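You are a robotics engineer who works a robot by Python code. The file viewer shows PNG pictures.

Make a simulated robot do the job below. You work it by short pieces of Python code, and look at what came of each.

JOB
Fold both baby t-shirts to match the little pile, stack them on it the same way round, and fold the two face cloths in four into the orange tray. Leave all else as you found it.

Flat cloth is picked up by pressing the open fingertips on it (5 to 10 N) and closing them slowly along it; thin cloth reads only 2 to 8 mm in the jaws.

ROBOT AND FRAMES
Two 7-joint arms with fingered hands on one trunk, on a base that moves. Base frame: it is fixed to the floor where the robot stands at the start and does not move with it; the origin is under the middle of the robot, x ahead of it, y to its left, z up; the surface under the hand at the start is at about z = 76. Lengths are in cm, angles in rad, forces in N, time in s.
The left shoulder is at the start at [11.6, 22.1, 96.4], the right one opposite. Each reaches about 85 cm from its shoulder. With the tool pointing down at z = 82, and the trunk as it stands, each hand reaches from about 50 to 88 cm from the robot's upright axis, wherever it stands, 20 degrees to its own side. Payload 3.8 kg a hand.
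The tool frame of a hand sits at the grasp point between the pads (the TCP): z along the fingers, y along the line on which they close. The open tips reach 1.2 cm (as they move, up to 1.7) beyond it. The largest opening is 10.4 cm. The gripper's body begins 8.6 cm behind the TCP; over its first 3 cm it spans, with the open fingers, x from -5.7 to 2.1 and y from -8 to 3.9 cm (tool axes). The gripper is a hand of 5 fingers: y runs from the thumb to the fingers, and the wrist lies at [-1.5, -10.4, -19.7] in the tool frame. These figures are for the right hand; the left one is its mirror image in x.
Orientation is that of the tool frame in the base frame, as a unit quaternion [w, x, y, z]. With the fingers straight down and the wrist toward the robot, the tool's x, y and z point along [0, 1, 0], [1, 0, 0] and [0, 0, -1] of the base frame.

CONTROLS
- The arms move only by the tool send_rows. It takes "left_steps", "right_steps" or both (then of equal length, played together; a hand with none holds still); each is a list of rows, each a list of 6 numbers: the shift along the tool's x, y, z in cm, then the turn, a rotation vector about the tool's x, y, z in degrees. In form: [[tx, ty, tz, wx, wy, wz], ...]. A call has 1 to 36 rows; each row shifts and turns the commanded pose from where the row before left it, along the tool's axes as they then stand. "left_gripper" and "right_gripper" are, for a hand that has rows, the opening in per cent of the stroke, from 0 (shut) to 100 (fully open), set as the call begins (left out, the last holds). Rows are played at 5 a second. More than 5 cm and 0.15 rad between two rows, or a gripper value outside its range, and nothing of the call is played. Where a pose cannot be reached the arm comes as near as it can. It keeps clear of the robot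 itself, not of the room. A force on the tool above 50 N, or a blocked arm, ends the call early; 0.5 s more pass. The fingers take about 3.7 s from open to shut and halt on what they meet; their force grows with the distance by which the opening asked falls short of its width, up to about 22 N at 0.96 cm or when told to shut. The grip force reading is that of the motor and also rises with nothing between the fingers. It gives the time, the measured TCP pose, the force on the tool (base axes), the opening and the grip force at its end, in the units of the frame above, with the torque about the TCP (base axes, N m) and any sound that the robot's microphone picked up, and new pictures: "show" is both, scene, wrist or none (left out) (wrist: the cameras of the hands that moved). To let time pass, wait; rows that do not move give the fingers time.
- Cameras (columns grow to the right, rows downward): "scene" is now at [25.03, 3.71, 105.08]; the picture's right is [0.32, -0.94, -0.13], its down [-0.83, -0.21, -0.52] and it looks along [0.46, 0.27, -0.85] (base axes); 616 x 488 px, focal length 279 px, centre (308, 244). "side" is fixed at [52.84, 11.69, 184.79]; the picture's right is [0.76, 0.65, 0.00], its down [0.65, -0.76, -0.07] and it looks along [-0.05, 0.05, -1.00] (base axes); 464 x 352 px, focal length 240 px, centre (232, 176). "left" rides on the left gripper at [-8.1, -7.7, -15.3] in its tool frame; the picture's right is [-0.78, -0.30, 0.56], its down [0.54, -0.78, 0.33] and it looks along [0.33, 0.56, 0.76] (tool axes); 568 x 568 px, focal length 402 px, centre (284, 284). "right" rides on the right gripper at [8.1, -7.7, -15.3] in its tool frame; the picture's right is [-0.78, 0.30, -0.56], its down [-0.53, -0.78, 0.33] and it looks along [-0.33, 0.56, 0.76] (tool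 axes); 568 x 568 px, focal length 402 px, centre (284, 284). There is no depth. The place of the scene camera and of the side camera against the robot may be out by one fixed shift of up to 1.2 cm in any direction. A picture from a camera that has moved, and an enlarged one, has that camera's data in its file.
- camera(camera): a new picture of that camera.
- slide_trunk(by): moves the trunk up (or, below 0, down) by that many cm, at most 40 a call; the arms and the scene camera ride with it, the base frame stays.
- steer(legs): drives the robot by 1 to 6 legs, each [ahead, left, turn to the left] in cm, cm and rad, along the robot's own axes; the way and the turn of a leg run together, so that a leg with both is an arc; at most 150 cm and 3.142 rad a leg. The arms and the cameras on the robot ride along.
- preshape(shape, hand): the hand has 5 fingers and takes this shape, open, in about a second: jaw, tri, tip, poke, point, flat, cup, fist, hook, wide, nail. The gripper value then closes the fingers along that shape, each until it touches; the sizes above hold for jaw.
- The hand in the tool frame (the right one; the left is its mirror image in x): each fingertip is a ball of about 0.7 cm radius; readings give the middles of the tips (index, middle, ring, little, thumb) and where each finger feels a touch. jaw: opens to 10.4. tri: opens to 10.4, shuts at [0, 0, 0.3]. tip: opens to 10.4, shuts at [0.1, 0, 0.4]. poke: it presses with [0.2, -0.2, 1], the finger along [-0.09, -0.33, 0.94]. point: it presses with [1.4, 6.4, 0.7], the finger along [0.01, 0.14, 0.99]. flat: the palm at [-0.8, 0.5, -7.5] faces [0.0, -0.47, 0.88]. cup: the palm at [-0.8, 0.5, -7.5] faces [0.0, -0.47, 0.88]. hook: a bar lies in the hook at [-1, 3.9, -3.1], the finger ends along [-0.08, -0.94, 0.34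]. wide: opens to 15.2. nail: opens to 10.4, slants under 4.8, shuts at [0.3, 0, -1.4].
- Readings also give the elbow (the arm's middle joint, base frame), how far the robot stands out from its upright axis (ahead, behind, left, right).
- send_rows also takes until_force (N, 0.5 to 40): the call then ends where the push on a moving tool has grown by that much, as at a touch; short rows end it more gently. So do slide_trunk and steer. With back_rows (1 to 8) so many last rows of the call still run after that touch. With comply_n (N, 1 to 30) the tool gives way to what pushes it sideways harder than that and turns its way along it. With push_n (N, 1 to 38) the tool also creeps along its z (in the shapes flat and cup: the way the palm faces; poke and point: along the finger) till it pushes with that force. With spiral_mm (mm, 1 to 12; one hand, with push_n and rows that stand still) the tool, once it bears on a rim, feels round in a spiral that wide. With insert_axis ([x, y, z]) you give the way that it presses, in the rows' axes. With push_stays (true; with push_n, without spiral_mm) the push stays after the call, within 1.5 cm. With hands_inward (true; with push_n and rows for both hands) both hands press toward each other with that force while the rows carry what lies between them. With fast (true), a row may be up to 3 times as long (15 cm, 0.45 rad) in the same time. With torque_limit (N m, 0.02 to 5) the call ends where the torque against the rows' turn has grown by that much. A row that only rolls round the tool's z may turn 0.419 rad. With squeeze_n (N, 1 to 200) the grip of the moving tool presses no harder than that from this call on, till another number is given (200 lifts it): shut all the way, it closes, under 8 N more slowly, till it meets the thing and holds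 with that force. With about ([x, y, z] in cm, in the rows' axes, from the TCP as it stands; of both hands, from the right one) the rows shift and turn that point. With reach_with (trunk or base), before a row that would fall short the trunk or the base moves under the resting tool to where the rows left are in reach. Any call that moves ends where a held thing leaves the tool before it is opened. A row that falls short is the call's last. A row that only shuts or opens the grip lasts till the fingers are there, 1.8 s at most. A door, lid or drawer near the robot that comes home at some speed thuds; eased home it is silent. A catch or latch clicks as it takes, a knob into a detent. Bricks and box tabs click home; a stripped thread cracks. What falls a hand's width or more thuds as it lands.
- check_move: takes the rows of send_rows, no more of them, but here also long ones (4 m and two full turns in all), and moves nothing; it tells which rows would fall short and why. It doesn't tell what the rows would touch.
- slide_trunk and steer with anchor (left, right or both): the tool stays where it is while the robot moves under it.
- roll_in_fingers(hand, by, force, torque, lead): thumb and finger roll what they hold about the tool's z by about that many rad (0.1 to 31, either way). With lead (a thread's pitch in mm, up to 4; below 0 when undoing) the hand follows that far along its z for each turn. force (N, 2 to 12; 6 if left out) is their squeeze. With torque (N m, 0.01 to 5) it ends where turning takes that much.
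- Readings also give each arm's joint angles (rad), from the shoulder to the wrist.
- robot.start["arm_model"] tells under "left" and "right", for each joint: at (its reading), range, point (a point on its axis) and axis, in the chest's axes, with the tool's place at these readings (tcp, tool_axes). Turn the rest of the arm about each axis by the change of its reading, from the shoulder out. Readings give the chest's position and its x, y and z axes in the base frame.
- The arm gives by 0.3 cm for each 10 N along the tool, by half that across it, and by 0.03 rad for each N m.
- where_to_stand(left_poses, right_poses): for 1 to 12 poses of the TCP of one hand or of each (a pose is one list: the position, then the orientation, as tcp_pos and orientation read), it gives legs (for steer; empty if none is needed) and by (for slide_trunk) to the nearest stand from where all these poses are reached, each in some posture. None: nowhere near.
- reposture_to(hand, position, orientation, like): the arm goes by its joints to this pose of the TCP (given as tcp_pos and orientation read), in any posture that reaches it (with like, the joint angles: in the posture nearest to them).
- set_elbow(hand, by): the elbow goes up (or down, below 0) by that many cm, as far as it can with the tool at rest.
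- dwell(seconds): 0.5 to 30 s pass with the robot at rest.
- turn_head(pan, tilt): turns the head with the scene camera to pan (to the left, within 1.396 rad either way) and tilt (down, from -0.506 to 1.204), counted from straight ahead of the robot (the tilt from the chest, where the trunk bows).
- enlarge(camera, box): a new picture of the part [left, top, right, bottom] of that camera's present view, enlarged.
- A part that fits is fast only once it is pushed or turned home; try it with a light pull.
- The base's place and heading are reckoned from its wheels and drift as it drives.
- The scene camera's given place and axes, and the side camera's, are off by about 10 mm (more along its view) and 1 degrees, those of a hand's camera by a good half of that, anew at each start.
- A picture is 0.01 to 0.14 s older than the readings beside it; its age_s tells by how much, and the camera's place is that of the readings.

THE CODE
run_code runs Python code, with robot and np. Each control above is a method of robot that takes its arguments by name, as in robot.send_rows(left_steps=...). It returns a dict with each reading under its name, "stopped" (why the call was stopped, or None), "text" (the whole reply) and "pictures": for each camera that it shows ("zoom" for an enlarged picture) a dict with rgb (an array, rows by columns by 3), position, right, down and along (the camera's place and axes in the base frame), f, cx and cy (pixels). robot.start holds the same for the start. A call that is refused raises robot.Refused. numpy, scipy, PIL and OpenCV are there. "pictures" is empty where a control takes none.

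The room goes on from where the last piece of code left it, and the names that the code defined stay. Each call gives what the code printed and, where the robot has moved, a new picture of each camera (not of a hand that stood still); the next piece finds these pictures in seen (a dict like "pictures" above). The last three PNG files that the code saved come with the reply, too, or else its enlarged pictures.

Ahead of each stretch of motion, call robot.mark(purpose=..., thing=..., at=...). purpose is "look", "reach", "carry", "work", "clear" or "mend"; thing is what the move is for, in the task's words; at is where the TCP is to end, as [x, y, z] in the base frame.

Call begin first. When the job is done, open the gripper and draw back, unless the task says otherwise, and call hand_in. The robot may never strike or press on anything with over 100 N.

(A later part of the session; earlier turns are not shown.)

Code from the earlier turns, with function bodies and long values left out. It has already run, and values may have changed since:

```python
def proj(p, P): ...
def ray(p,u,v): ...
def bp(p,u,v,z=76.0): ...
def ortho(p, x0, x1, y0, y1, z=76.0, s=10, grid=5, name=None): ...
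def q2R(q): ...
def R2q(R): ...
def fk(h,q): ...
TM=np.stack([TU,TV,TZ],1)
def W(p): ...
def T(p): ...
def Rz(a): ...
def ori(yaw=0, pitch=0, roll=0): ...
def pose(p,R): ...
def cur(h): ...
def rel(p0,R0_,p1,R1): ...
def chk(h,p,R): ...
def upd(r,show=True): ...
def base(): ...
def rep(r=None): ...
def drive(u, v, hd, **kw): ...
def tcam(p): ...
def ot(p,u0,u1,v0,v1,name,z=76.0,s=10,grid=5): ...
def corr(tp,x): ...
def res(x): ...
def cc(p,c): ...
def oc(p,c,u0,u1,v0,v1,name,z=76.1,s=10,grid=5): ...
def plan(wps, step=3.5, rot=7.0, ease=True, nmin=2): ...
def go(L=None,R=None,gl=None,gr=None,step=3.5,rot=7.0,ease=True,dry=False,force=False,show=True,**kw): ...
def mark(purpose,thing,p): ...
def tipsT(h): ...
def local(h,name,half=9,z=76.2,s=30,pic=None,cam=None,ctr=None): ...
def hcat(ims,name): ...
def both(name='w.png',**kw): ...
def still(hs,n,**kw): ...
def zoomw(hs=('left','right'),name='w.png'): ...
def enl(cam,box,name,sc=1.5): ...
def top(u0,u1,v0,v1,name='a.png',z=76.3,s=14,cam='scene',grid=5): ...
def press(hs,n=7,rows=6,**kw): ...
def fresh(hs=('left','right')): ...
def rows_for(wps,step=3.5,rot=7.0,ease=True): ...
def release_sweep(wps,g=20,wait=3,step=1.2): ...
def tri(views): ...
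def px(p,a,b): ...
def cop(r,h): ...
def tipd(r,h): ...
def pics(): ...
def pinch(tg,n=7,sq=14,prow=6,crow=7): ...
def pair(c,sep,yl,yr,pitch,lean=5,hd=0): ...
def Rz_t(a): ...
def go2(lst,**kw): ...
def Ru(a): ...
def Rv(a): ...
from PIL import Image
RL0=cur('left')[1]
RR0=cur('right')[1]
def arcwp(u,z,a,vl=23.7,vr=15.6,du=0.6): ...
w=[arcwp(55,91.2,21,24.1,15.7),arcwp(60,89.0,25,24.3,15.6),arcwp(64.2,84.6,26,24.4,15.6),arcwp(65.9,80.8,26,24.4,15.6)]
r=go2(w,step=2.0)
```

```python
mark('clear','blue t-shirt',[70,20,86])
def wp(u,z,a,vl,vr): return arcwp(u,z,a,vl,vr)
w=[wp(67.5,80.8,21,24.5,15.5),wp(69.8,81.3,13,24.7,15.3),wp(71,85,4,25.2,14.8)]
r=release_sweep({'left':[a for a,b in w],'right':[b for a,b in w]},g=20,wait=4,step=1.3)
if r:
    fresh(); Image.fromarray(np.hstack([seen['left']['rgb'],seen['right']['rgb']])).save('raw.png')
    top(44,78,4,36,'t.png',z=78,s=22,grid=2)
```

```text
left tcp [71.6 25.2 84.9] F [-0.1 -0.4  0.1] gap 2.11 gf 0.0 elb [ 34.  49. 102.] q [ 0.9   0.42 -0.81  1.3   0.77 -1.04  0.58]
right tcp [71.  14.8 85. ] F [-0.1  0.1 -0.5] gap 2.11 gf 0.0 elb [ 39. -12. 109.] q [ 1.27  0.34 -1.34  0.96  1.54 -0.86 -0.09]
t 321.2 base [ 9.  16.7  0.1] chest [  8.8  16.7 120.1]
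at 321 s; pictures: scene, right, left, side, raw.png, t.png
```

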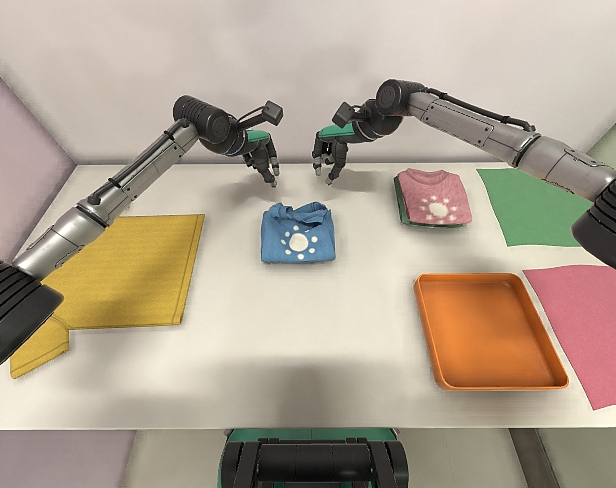

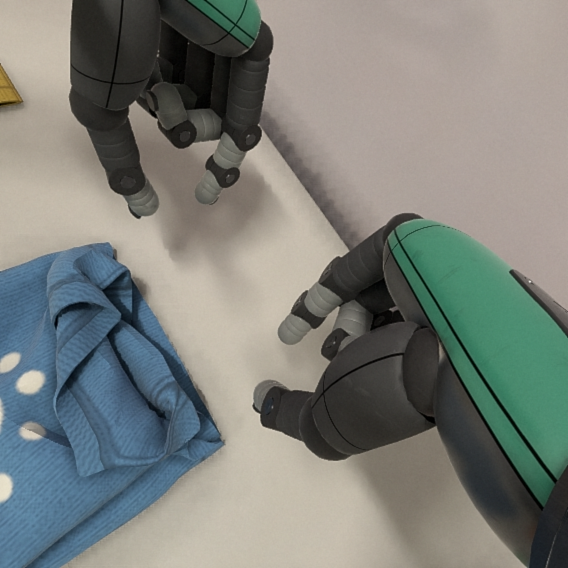

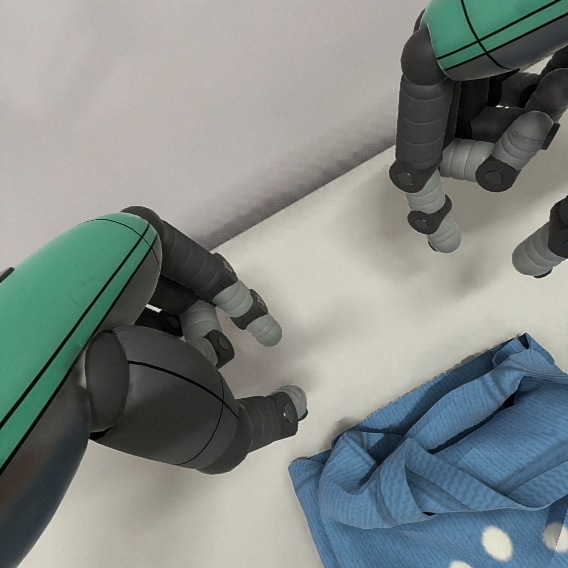

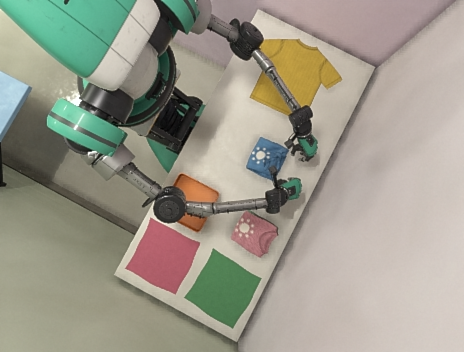

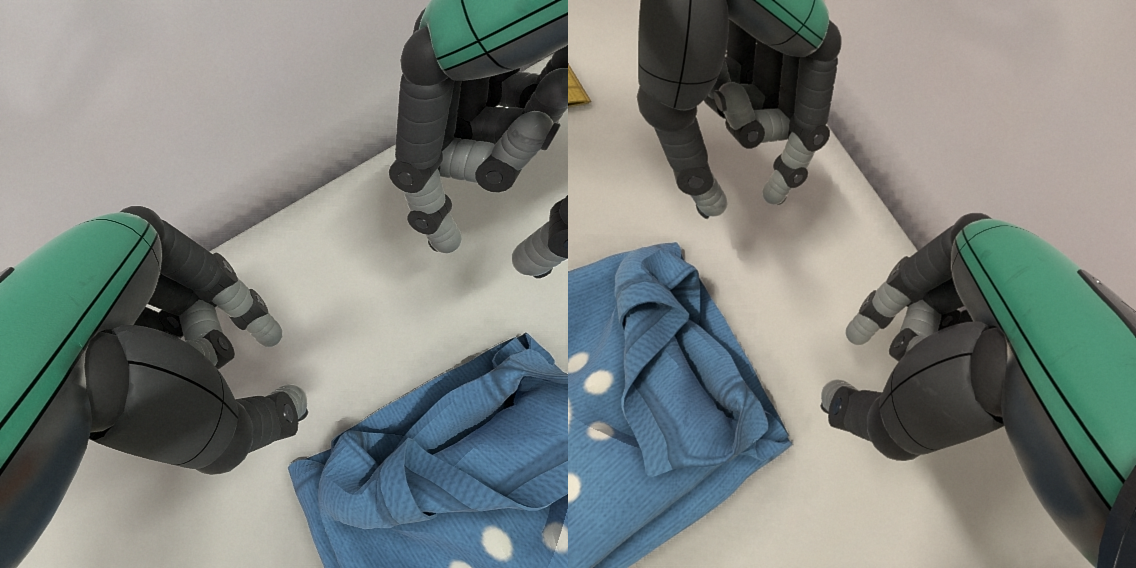

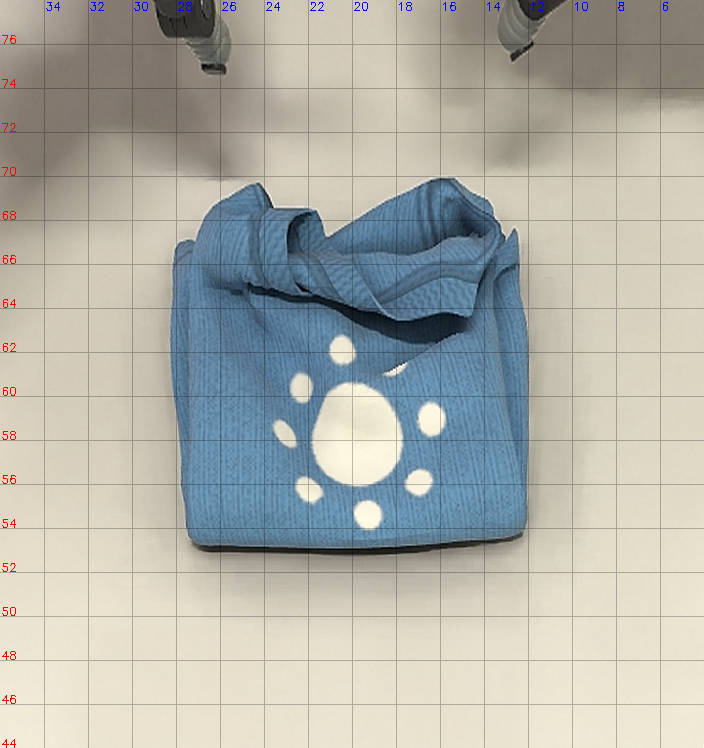

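```python
mark('reach','blue t-shirt',[56.1,19.9,78.3])
OL=ori(-18,6,-12); OR=ori(18,6,12)
r=go(L=[([64,25.5,86],None),([56.1,25.3,82],OL)],R=[([64,14.5,86],None),([56.1,14.5,82],OR)],gl=25,gr=25,step=2.5)
if r:
    fresh(); both(z=78)
    print(tipsT('left').round(1)[[0,4]],tipsT('right').round(1)[[0,4]])
```

```text
left tcp [56.  25.3 82.1] F [ 0.4 -0.5  0.3] gap 2.45 gf 0.0 elb [ 23.  58. 100.] q [ 0.5   0.8  -0.85  1.98  0.55 -0.89  0.72]
right tcp [56.1 14.5 82.1] F [-0.1  0.1 -0.2] gap 2.48 gf 0.0 elb [ 31. -23. 106.] q [ 1.    0.77 -1.43  1.94  0.44 -0.85  1.17]
t 323.4 base [ 9.  16.7  0.1] chest [  8.8  16.7 120. ]
[[57.9 24.6 81.9]
 [54.1 25.9 81.5]] [[58.  15.2 81.9]
 [54.1 13.9 81.5]]
at 323 s; pictures: scene, right, left, side, w.png
```

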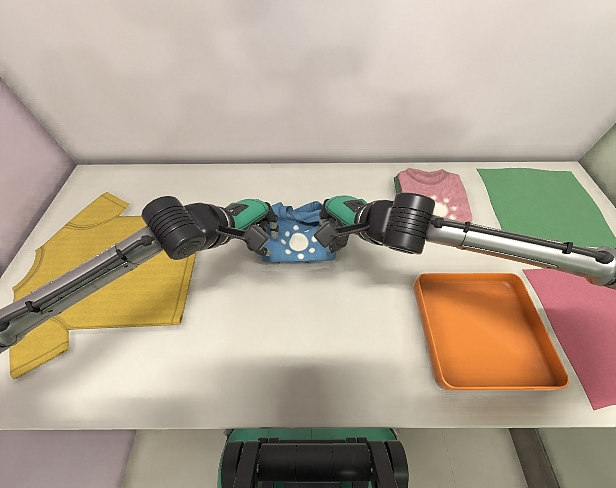

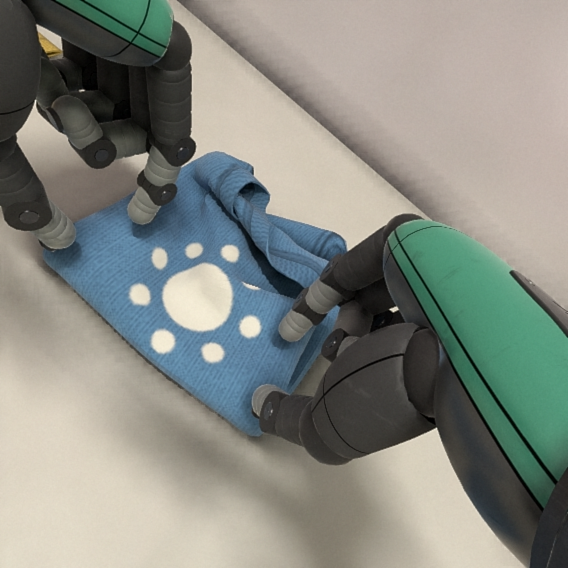

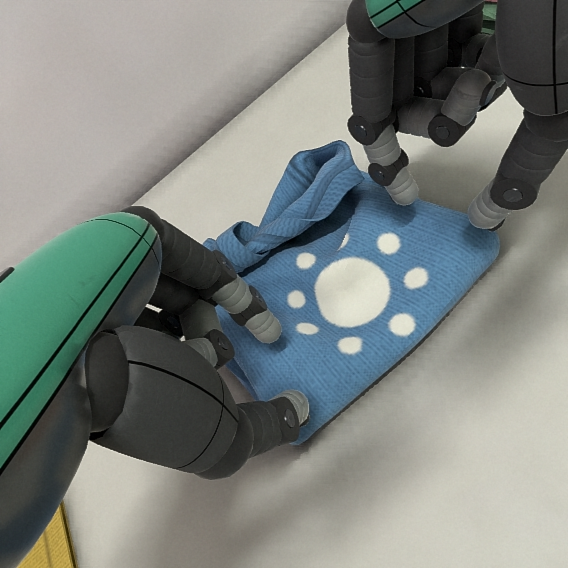

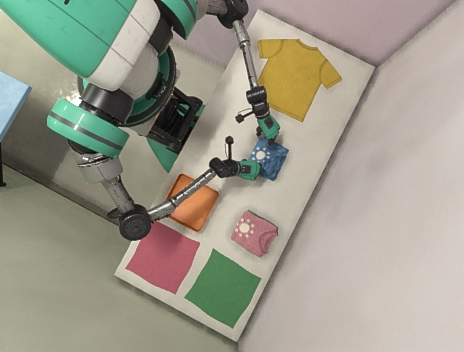

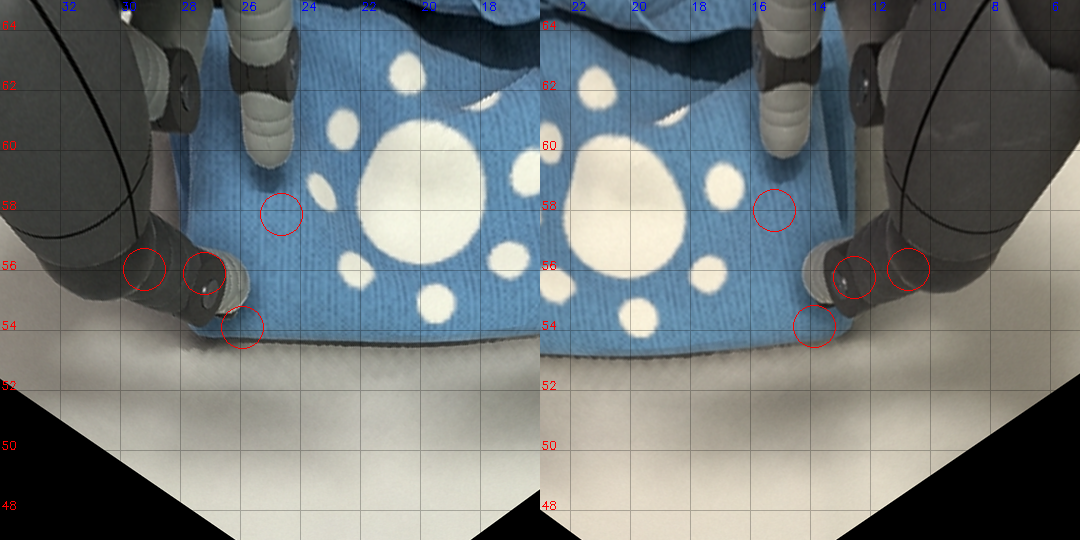

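```python
r=pinch({'left':[56.6,25.3,78.8],'right':[56.6,14.8,78.8]},n=7,sq=200,crow=8)
fresh(); Image.fromarray(np.hstack([seen['left']['rgb'],seen['right']['rgb']])).save('raw.png')
print(cur('left')[0],cur('right')[0])
```

```text
left pressed at [56.6 25.2 78. ] cop [2.2, -2.6, 4.5]
right pressed at [56.6 15.1 78. ] cop [0.0, -1.6, 6.1]
left shut d [1.52 6.04] gap 0.0 gf 22.3 z 77.91
right shut d [1.43 6.37] gap 0.0 gf 22.1 z 77.94
[56.60754514 24.91139364 77.91      ] [56.52926941 15.16371325 77.94      ]
at 330 s; pictures: scene, right, left, side, raw.png
```

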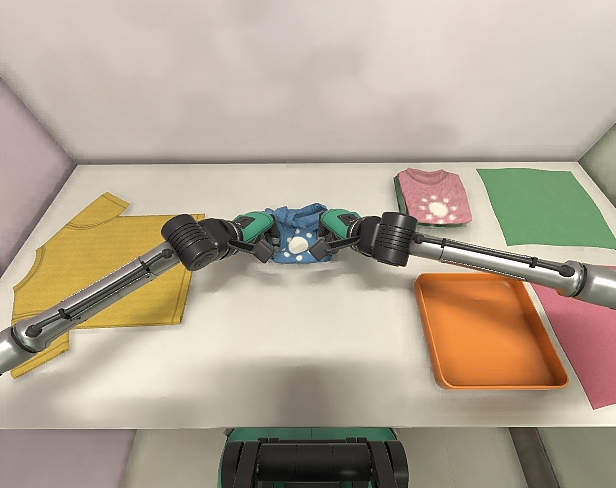

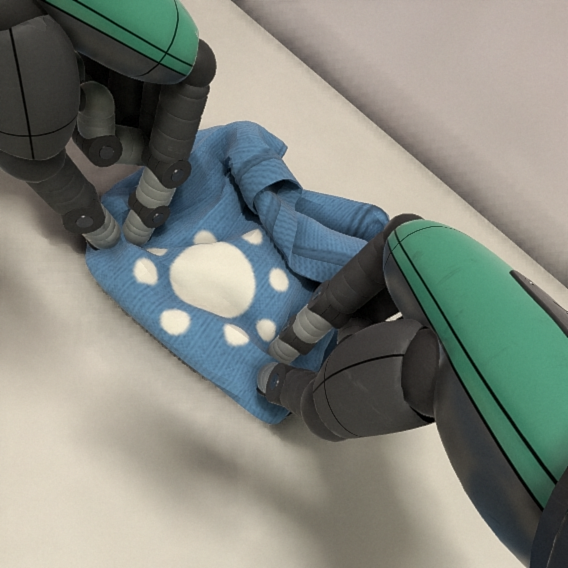

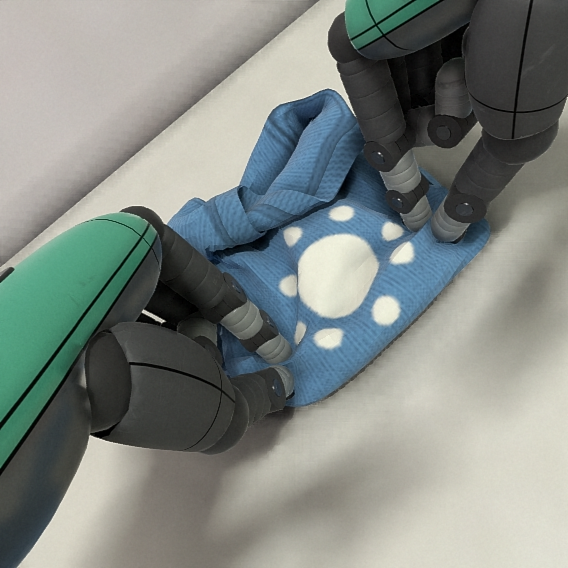

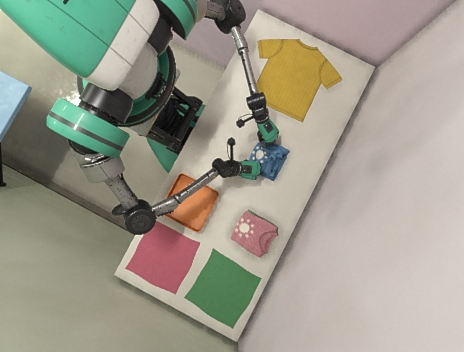

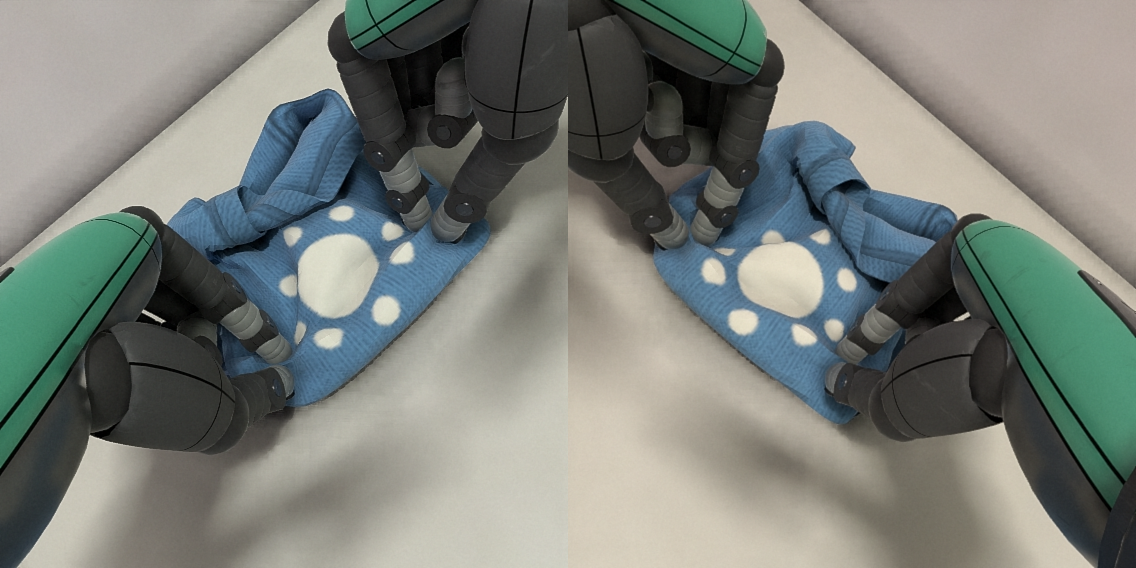

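```python
mark('carry','blue t-shirt',[65.5,-11.8,81.5])
r=go(L=[([57,25.2,82],OL),([59,25.3,88],OL)],R=[([57,14.8,82],OR),([59,14.7,88],OR)],step=1.5)
fresh(); Image.fromarray(np.hstack([seen['left']['rgb'],seen['right']['rgb']])).save('raw.png')
enl('scene',[220,130,380,290],'e.png',5)
```

```text
left tcp [59.1 25.4 87.7] F [-0.1 -1.   0. ] gap 0.0 gf 22.1 elb [ 26.  58. 102.] q [ 0.63  0.77 -0.8   1.97  0.67 -1.01  0.66]
right tcp [59.1 14.7 87.6] F [-0.2  0.6 -1. ] gap 0.0 gf 22.0 elb [ 33. -23. 108.] q [ 1.11  0.75 -1.37  1.92  0.62 -0.92  1.07]
t 331.8 base [ 9.  16.7  0.1] chest [  8.8  16.7 120. ]
at 332 s; pictures: scene, right, left, side, raw.png
```

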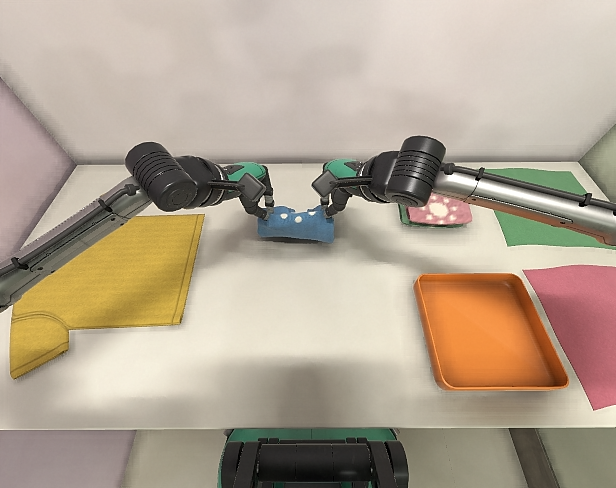

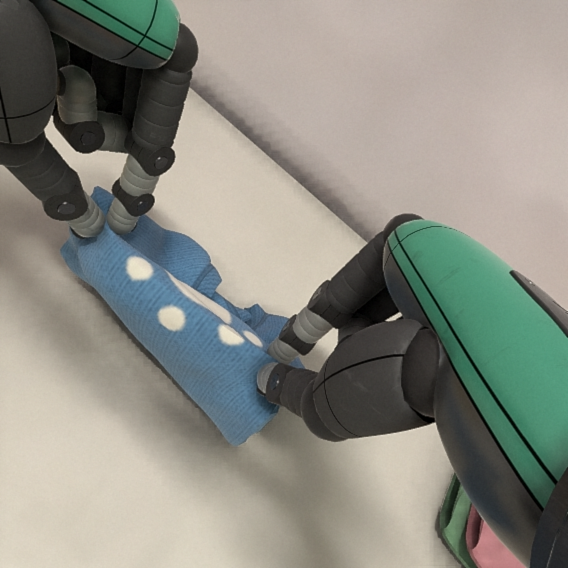

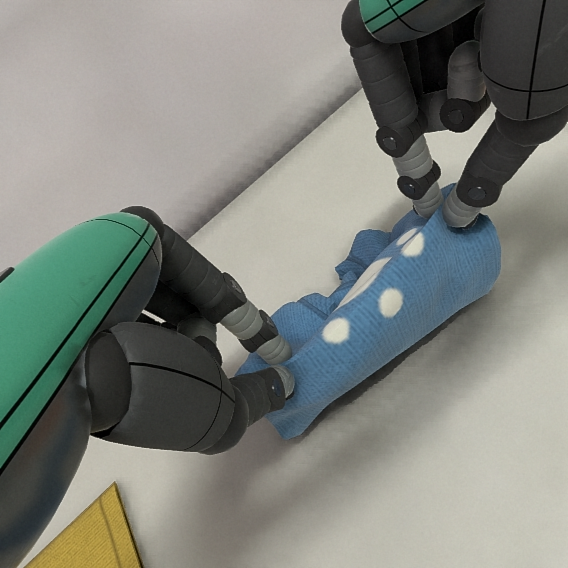

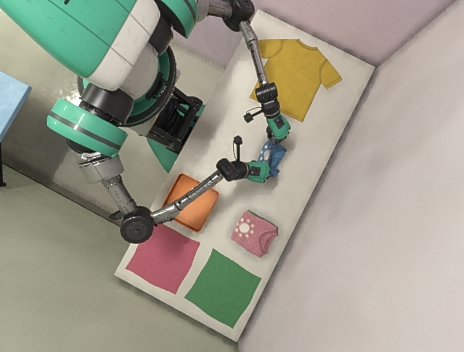

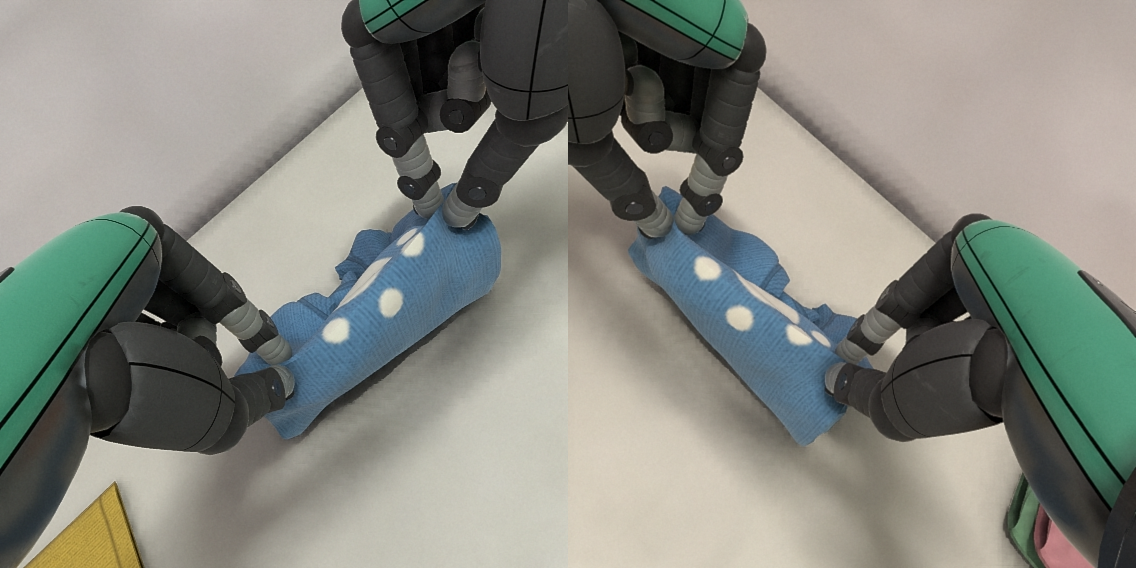

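```python
OL2=ori(-18,14,-10); OR2=ori(18,14,10)
r=go(L=[([62,25.3,94],ori(-18,10,-11)),([65,23.3,100],OL2)],R=[([62,14.7,94],ori(18,10,11)),([65,12.7,100],OR2)],step=1.8)
fresh(); Image.fromarray(np.hstack([seen['left']['rgb'],seen['right']['rgb']])).save('raw.png')
enl('scene',[220,90,380,250],'e.png',5)
```

```text
left tcp [ 65.   23.2 100. ] F [ 0.1 -0.9  0.1] gap 0.0 gf 22.3 elb [ 32.  55. 104.] q [ 0.89  0.65 -0.76  1.92  0.71 -1.15  0.63]
right tcp [ 65.   12.6 100. ] F [-0.3  0.4 -0.8] gap 0.0 gf 22.2 elb [ 34. -24. 112.] q [ 1.3   0.78 -1.25  1.91  0.79 -0.97  0.94]
t 334.3 base [ 9.  16.7  0.1] chest [  8.8  16.7 120. ]
at 335 s; pictures: scene, right, left, side, raw.png
```

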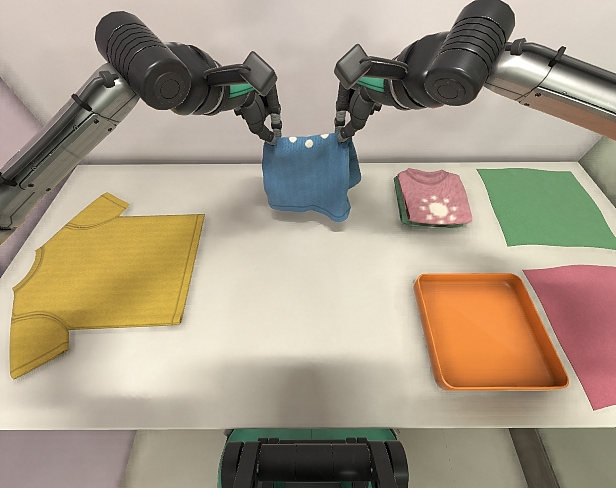

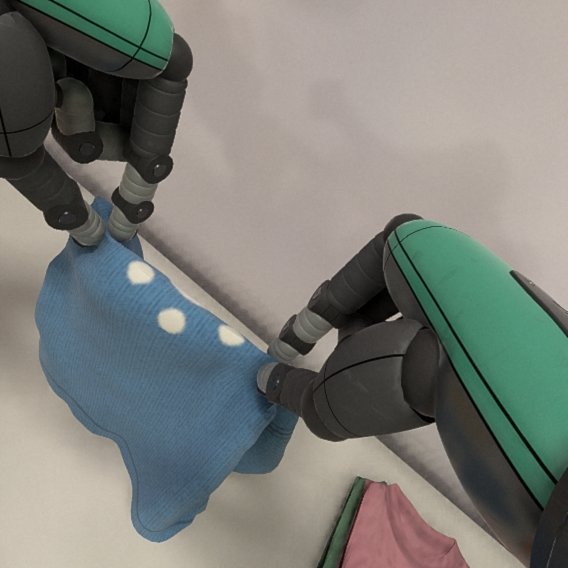

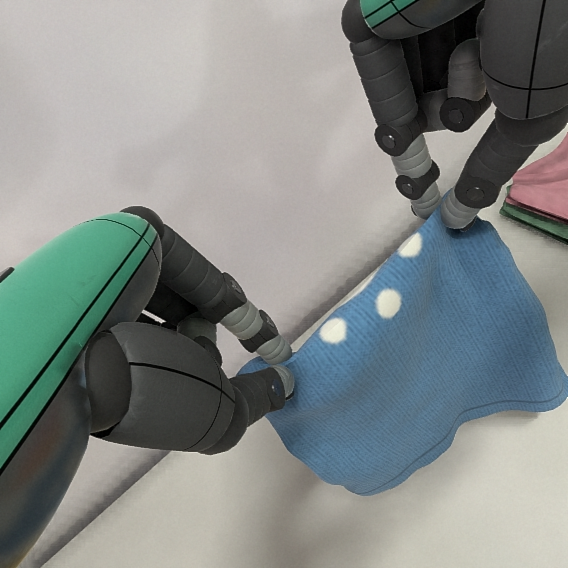

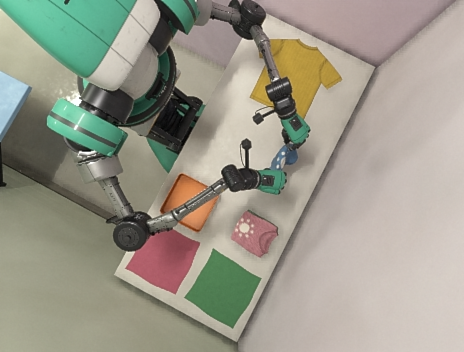

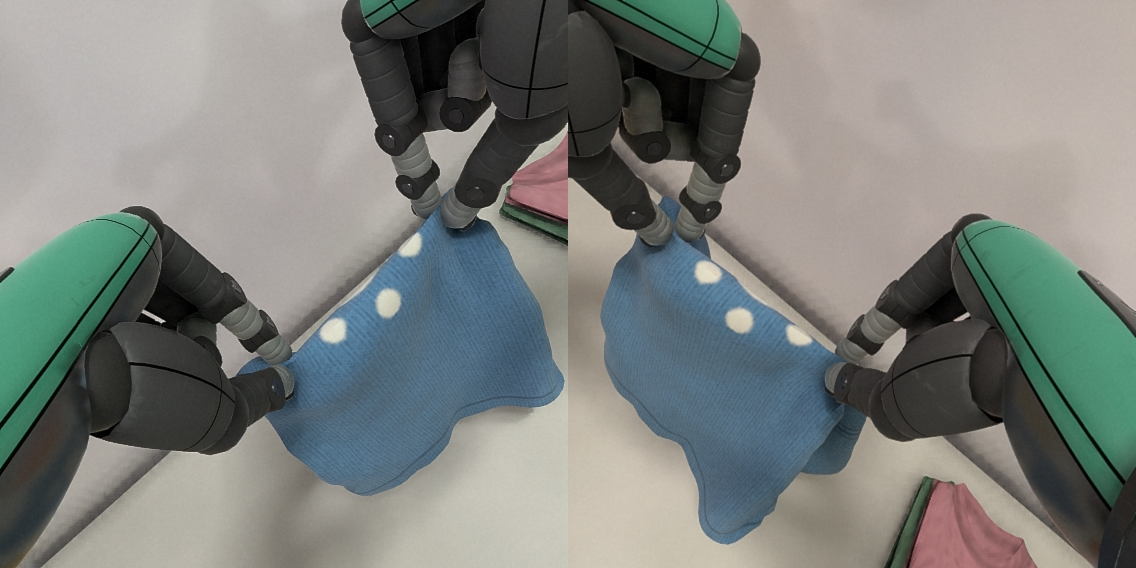

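```python
sc=robot.camera(camera='scene')['pictures']['scene']
z1=robot.enlarge(camera='scene',box=[240,110,380,240])['pictures']['zoom']; Image.fromarray(z1['rgb']).save('e.png')
z2=robot.enlarge(camera='side',box=[240,110,330,200])['pictures']['zoom']; Image.fromarray(z2['rgb']).save('e2.png')
```

```text
at 335 s; pictures: e.png, e2.png
```

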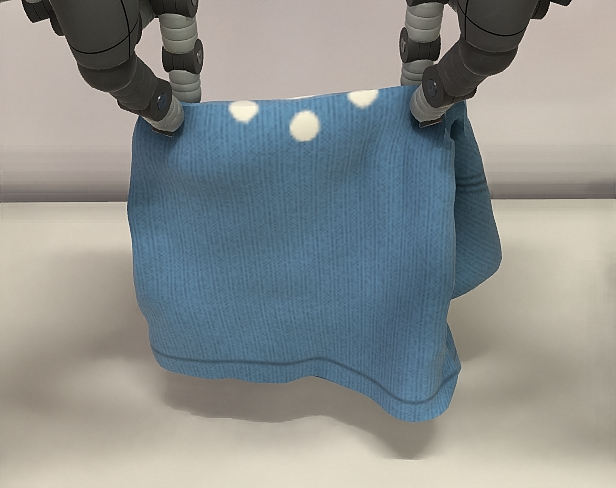

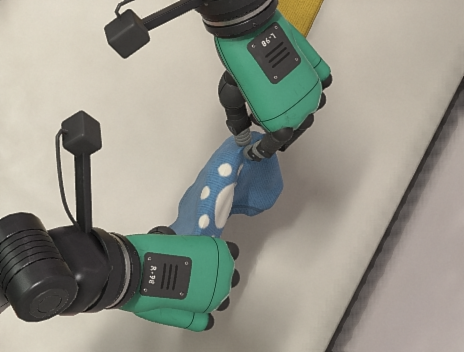

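```python
Lc=cc(seen['left'],'left'); Rc=cc(seen['right'],'right'); Sc=cc(z1,'scene'); Dc=cc(z2,'side')
print('mid',tri([(Lc,(462,421)),(Rc,(118,437)),(Sc,(320,375))]).round(1))
print('rcorner',tri([(Lc,(545,407)),(Rc,(155,541)),(Sc,(420,421))]).round(1))
print('lcorner',tri([(Lc,(360,494)),(Rc,(45,375)),(Sc,(165,372))]).round(1))
print('collar half right',tri([(Rc,(278,468)),(Sc,(500,268))]).round(1))
print('dot',tri([(Lc,(388,303)),(Rc,(171,321)),(Sc,(304,125))]).round(1))
top(56,87,-26,2,'t.png',z=79.3,s=22,grid=2)
```

```text
mid [63.9 17.  82.1]
rcorner [61.5 11.  80.2]
lcorner [65.1 25.8 80.6]
collar half right [68.7  6.4 85.5]
dot [63.2 17.7 99.1]
at 335 s; pictures: t.png
```

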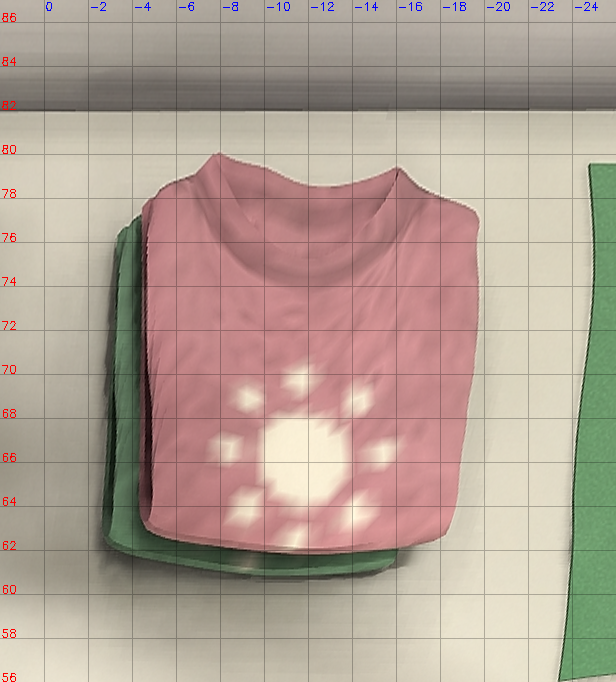

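```python
def wr(p,R,h):
    Rt=TM.T@R
    return np.array(p)+Rt@np.array([1.5 if h=='left' else -1.5,-10.4,-19.7])
OL3=ori(-18,22,-10); OR3=ori(18,22,10)
for bv in (0,-3,-6):
    print(bv,[round(np.linalg.norm(wr(p,R,h)-np.array([12.8,bv+s*22.1,119.5])),1) for p,R,h,s in [([79.5,-6.6,99],OL3,'left',1),([79.5,-17.2,99],OR3,'right',-1),([64.5,-6.6,81.5],OL,'left',1),([64.5,-17.2,81.5],OR,'right',-1)]])
r=go(L=[([70,20,102],ori(-18,19,-10)),([77,14.2,102],OL3)],R=[([70,9.4,102],ori(18,19,10)),([77,3.6,102],OR3)],step=1.8)
```

```text
0 [np.float64(55.9), np.float64(52.9), np.float64(50.3), np.float64(46.5)]
-3 [np.float64(55.0), np.float64(52.7), np.float64(49.2), np.float64(46.4)]
-6 [np.float64(54.2), np.float64(52.7), np.float64(48.3), np.float64(46.4)]
left tcp [ 77.   14.3 102. ] F [-0.3 -0.7  0.1] gap 0.0 gf 21.2 elb [ 38.  44. 106.] q [ 1.11  0.26 -0.84  1.36  0.56 -0.93  0.53]
right tcp [ 77.    3.7 102. ] F [-0.5  0.7 -0.8] gap 0.0 gf 21.8 elb [ 35. -24. 114.] q [ 1.35  0.78 -1.23  1.49  1.07 -0.64  0.5 ]
t 338.0 base [ 9.  16.7  0.1] chest [  8.8  16.7 119.9]
at 338 s; pictures: scene, right, left, side
```

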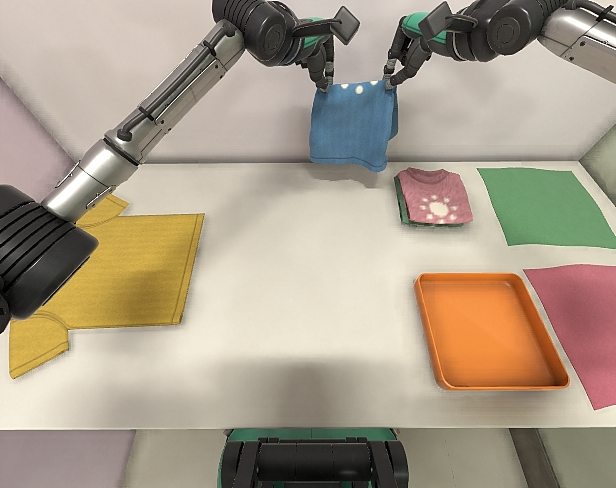

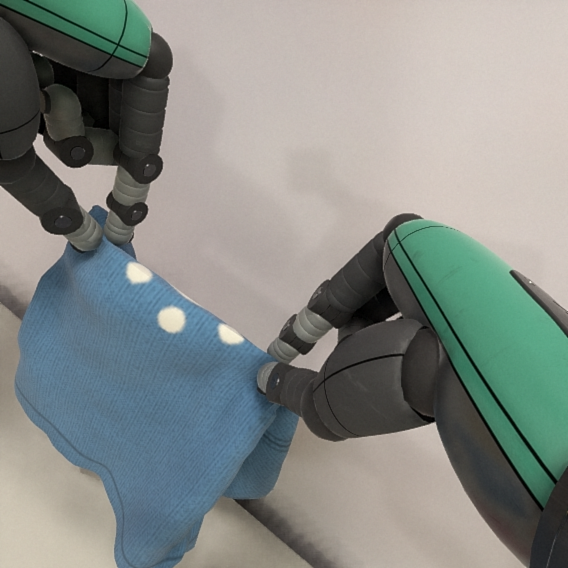

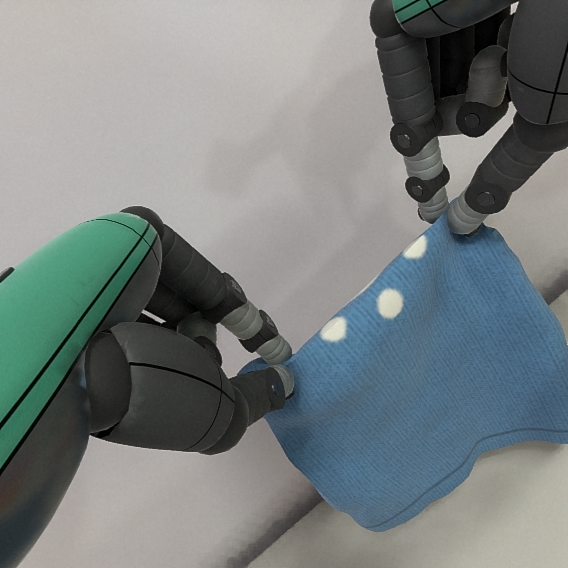

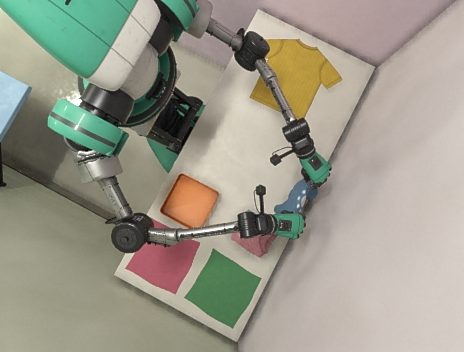

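```python
r=drive(8.8,-3.9,0)
print(r['stopped'])
fresh()
z1=robot.enlarge(camera='scene',box=[270,50,430,240])['pictures']['zoom']; Image.fromarray(z1['rgb']).save('e.png')
top(56,87,-26,2,'t.png',z=79.3,s=22,grid=2)
Image.fromarray(np.hstack([seen['left']['rgb'],seen['right']['rgb']])).save('raw.png')
```

```text
left tcp [ 76.8  -6.7 102. ] F [ 0.1 -0.6  0.4] gap 0.0 gf 21.6 elb [ 38.  23. 106.] q [ 1.11  0.26 -0.84  1.36  0.56 -0.93  0.53]
right tcp [ 76.7 -17.3 102.1] F [-0.5  0.8 -0.8] gap 0.0 gf 21.9 elb [ 34. -45. 114.] q [ 1.35  0.78 -1.23  1.49  1.07 -0.64  0.49]
t 342.2 base [ 9.2 -3.6 -0.1] chest [  8.6  -3.9 120. ]
None
at 343 s; pictures: scene, right, left, side, e.png, t.png, raw.png
```

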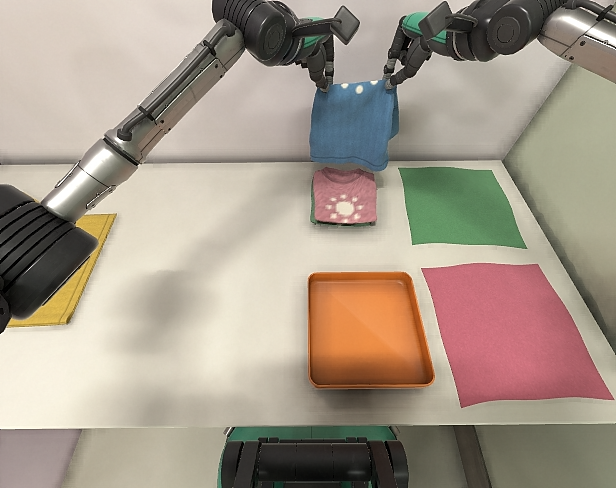

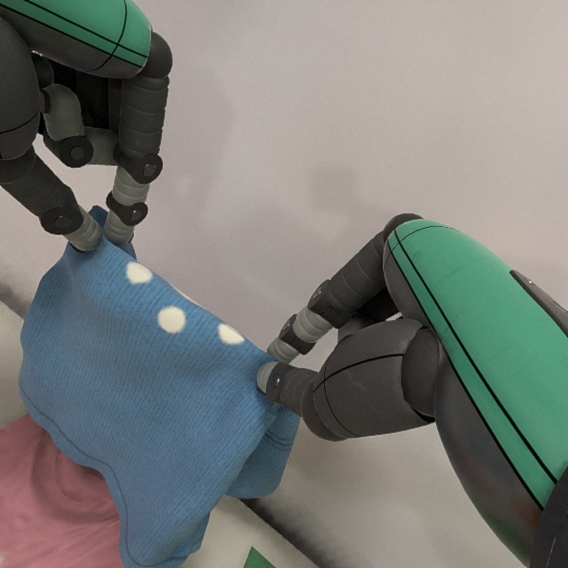

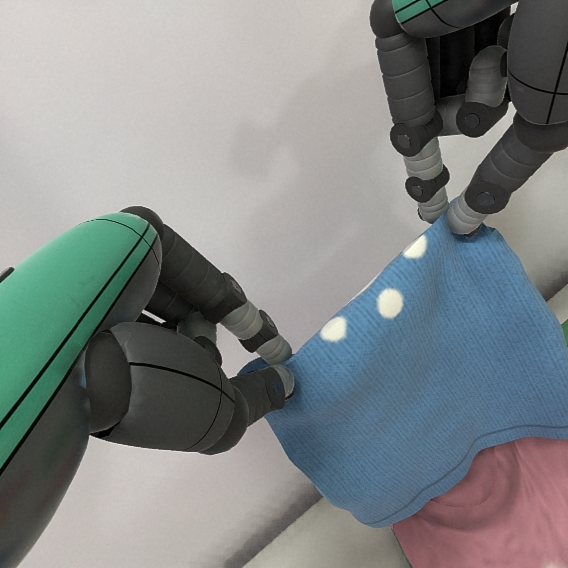

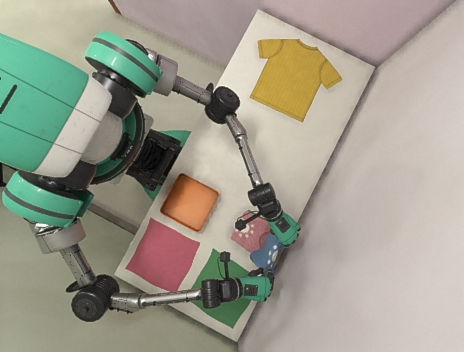

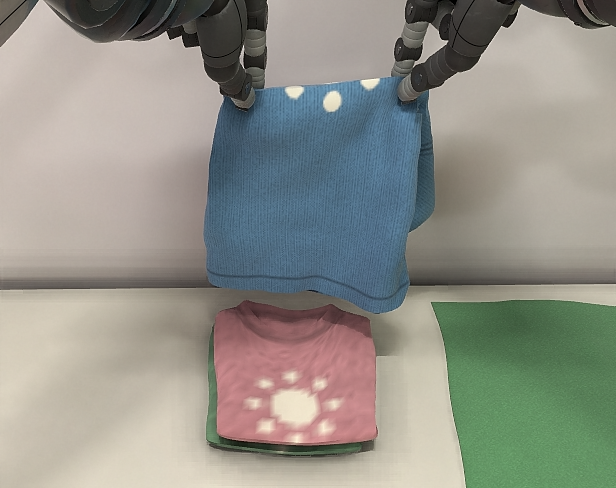

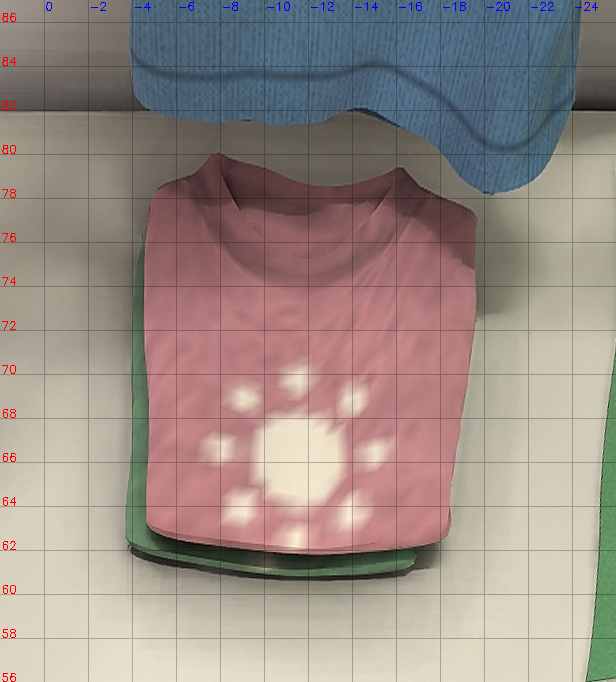

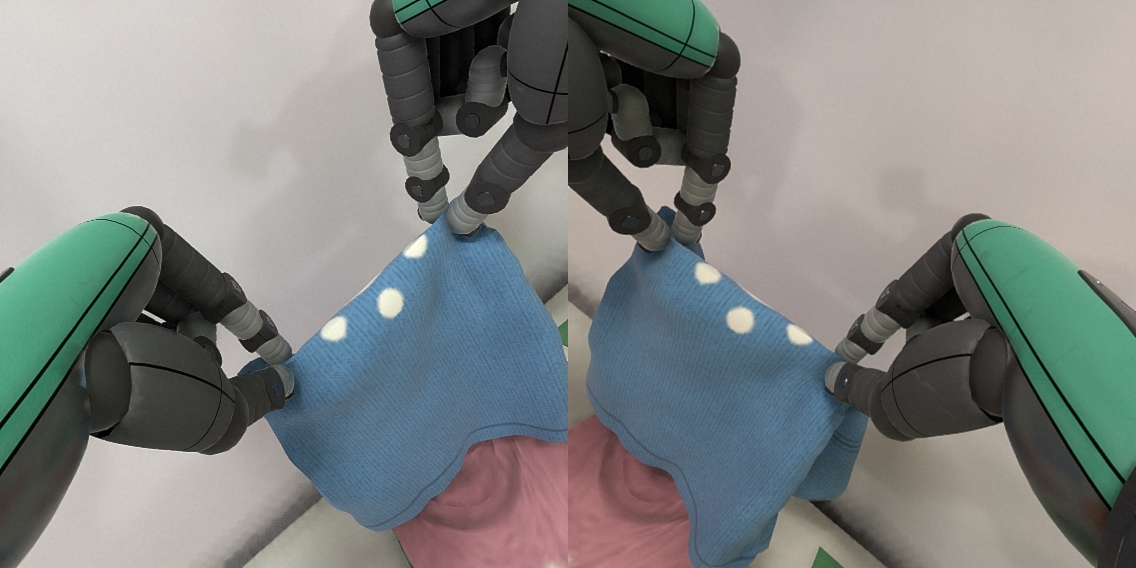

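```python
def hp(u,z,p,vc=-11.4,sep=10.6): return ([u,vc+sep/2,z],ori(-18,p,-10)),([u,vc-sep/2,z],ori(18,p,10))
r=go2([hp(79.2,100.3,22),hp(79,98,22),hp(77.3,95.3,21),hp(74.2,94,19),hp(70.3,91.5,16)],step=1.4)
fresh()
z1=robot.enlarge(camera='scene',box=[280,110,420,240])['pictures']['zoom']; Image.fromarray(z1['rgb']).save('e.png')
z2=robot.enlarge(camera='side',box=[215,195,305,285])['pictures']['zoom']; Image.fromarray(z2['rgb']).save('e2.png')
Image.fromarray(np.hstack([seen['left']['rgb'],seen['right']['rgb']])).save('raw.png')
```

```text
left tcp [70.3 -6.1 91.5] F [ 0.2 -0.8  0.5] gap 0.0 gf 21.8 elb [ 34.  26. 101.] q [ 0.88  0.35 -0.89  1.54  0.45 -0.94  0.64]
right tcp [ 70.3 -16.7  91.6] F [-0.2  0.7 -0.7] gap 0.0 gf 21.6 elb [ 31. -46. 110.] q [ 1.16  0.86 -1.27  1.66  0.87 -0.61  0.68]
t 347.9 base [ 9.2 -3.6 -0.1] chest [  8.6  -3.9 119.9]
at 348 s; pictures: scene, right, left, side, e.png, e2.png, raw.png
```

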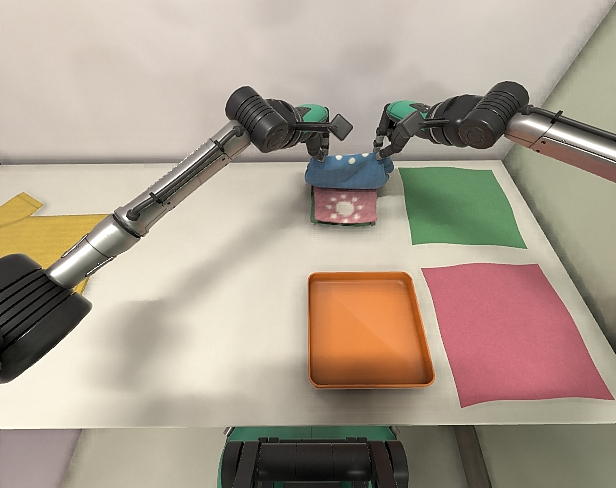

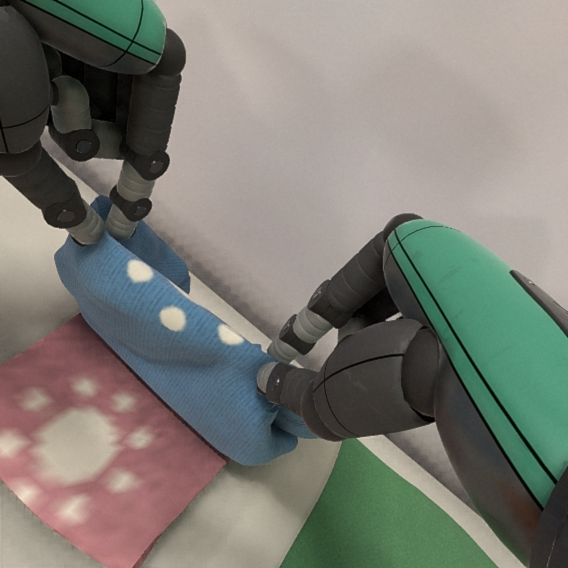

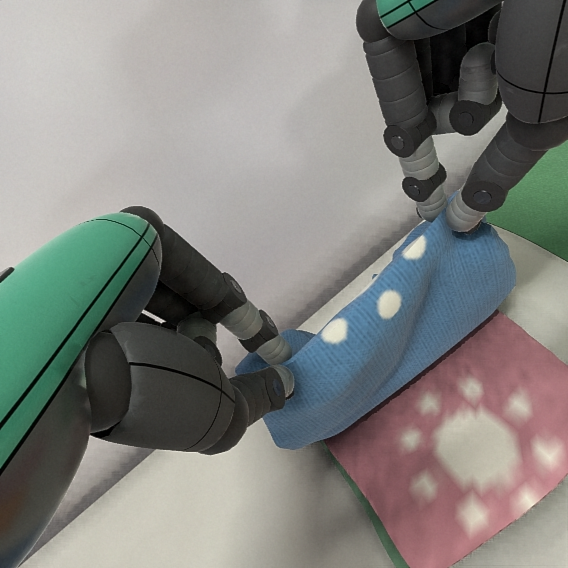

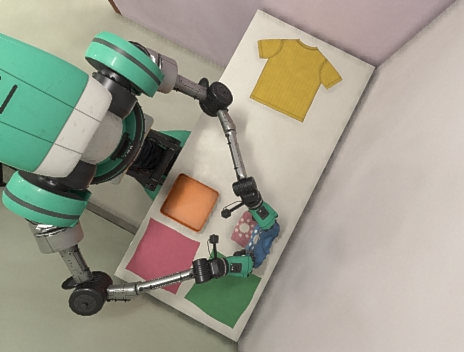

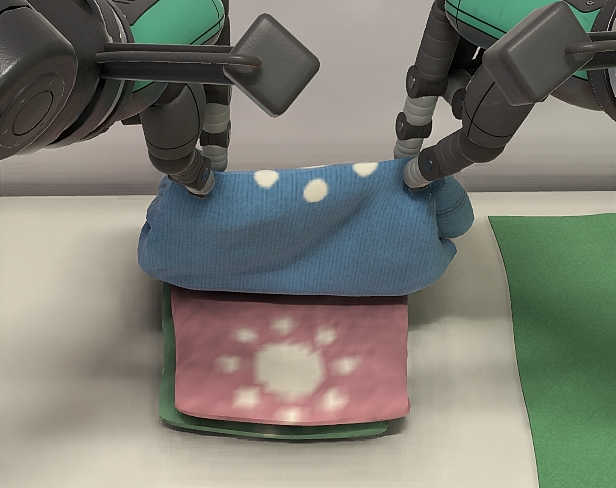

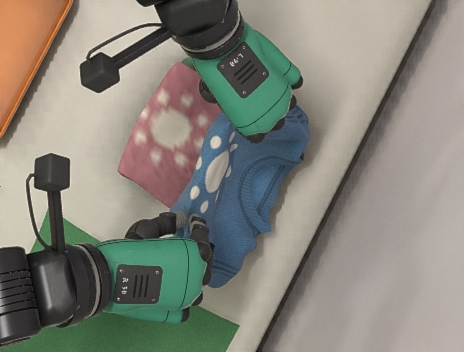

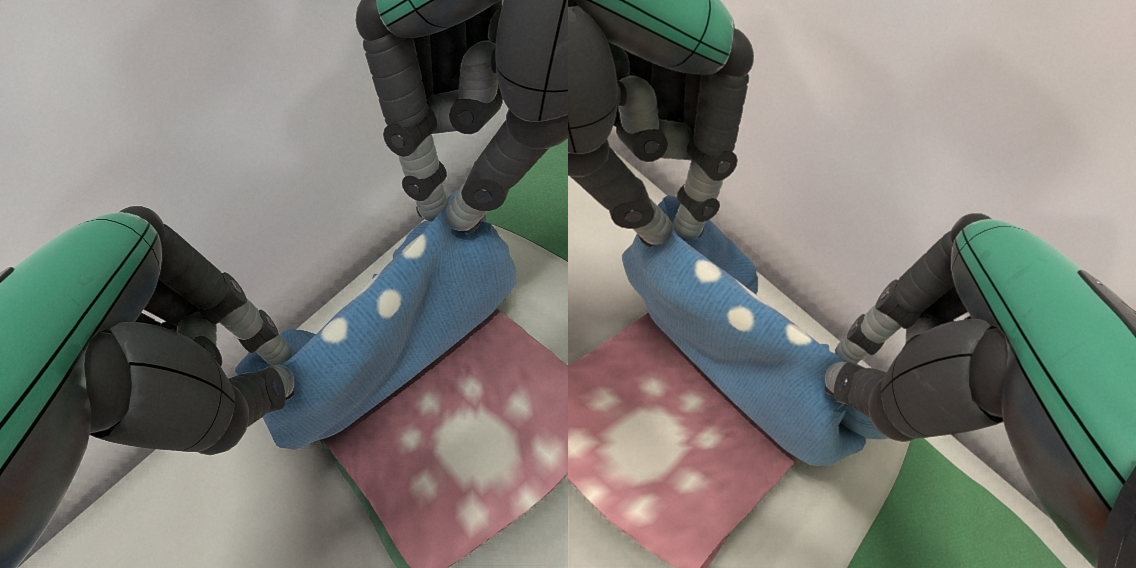

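```python
top(56,88,-28,4,'t.png',z=81,s=22,grid=2,cam='side')
```

```text
at 348 s; pictures: t.png
```

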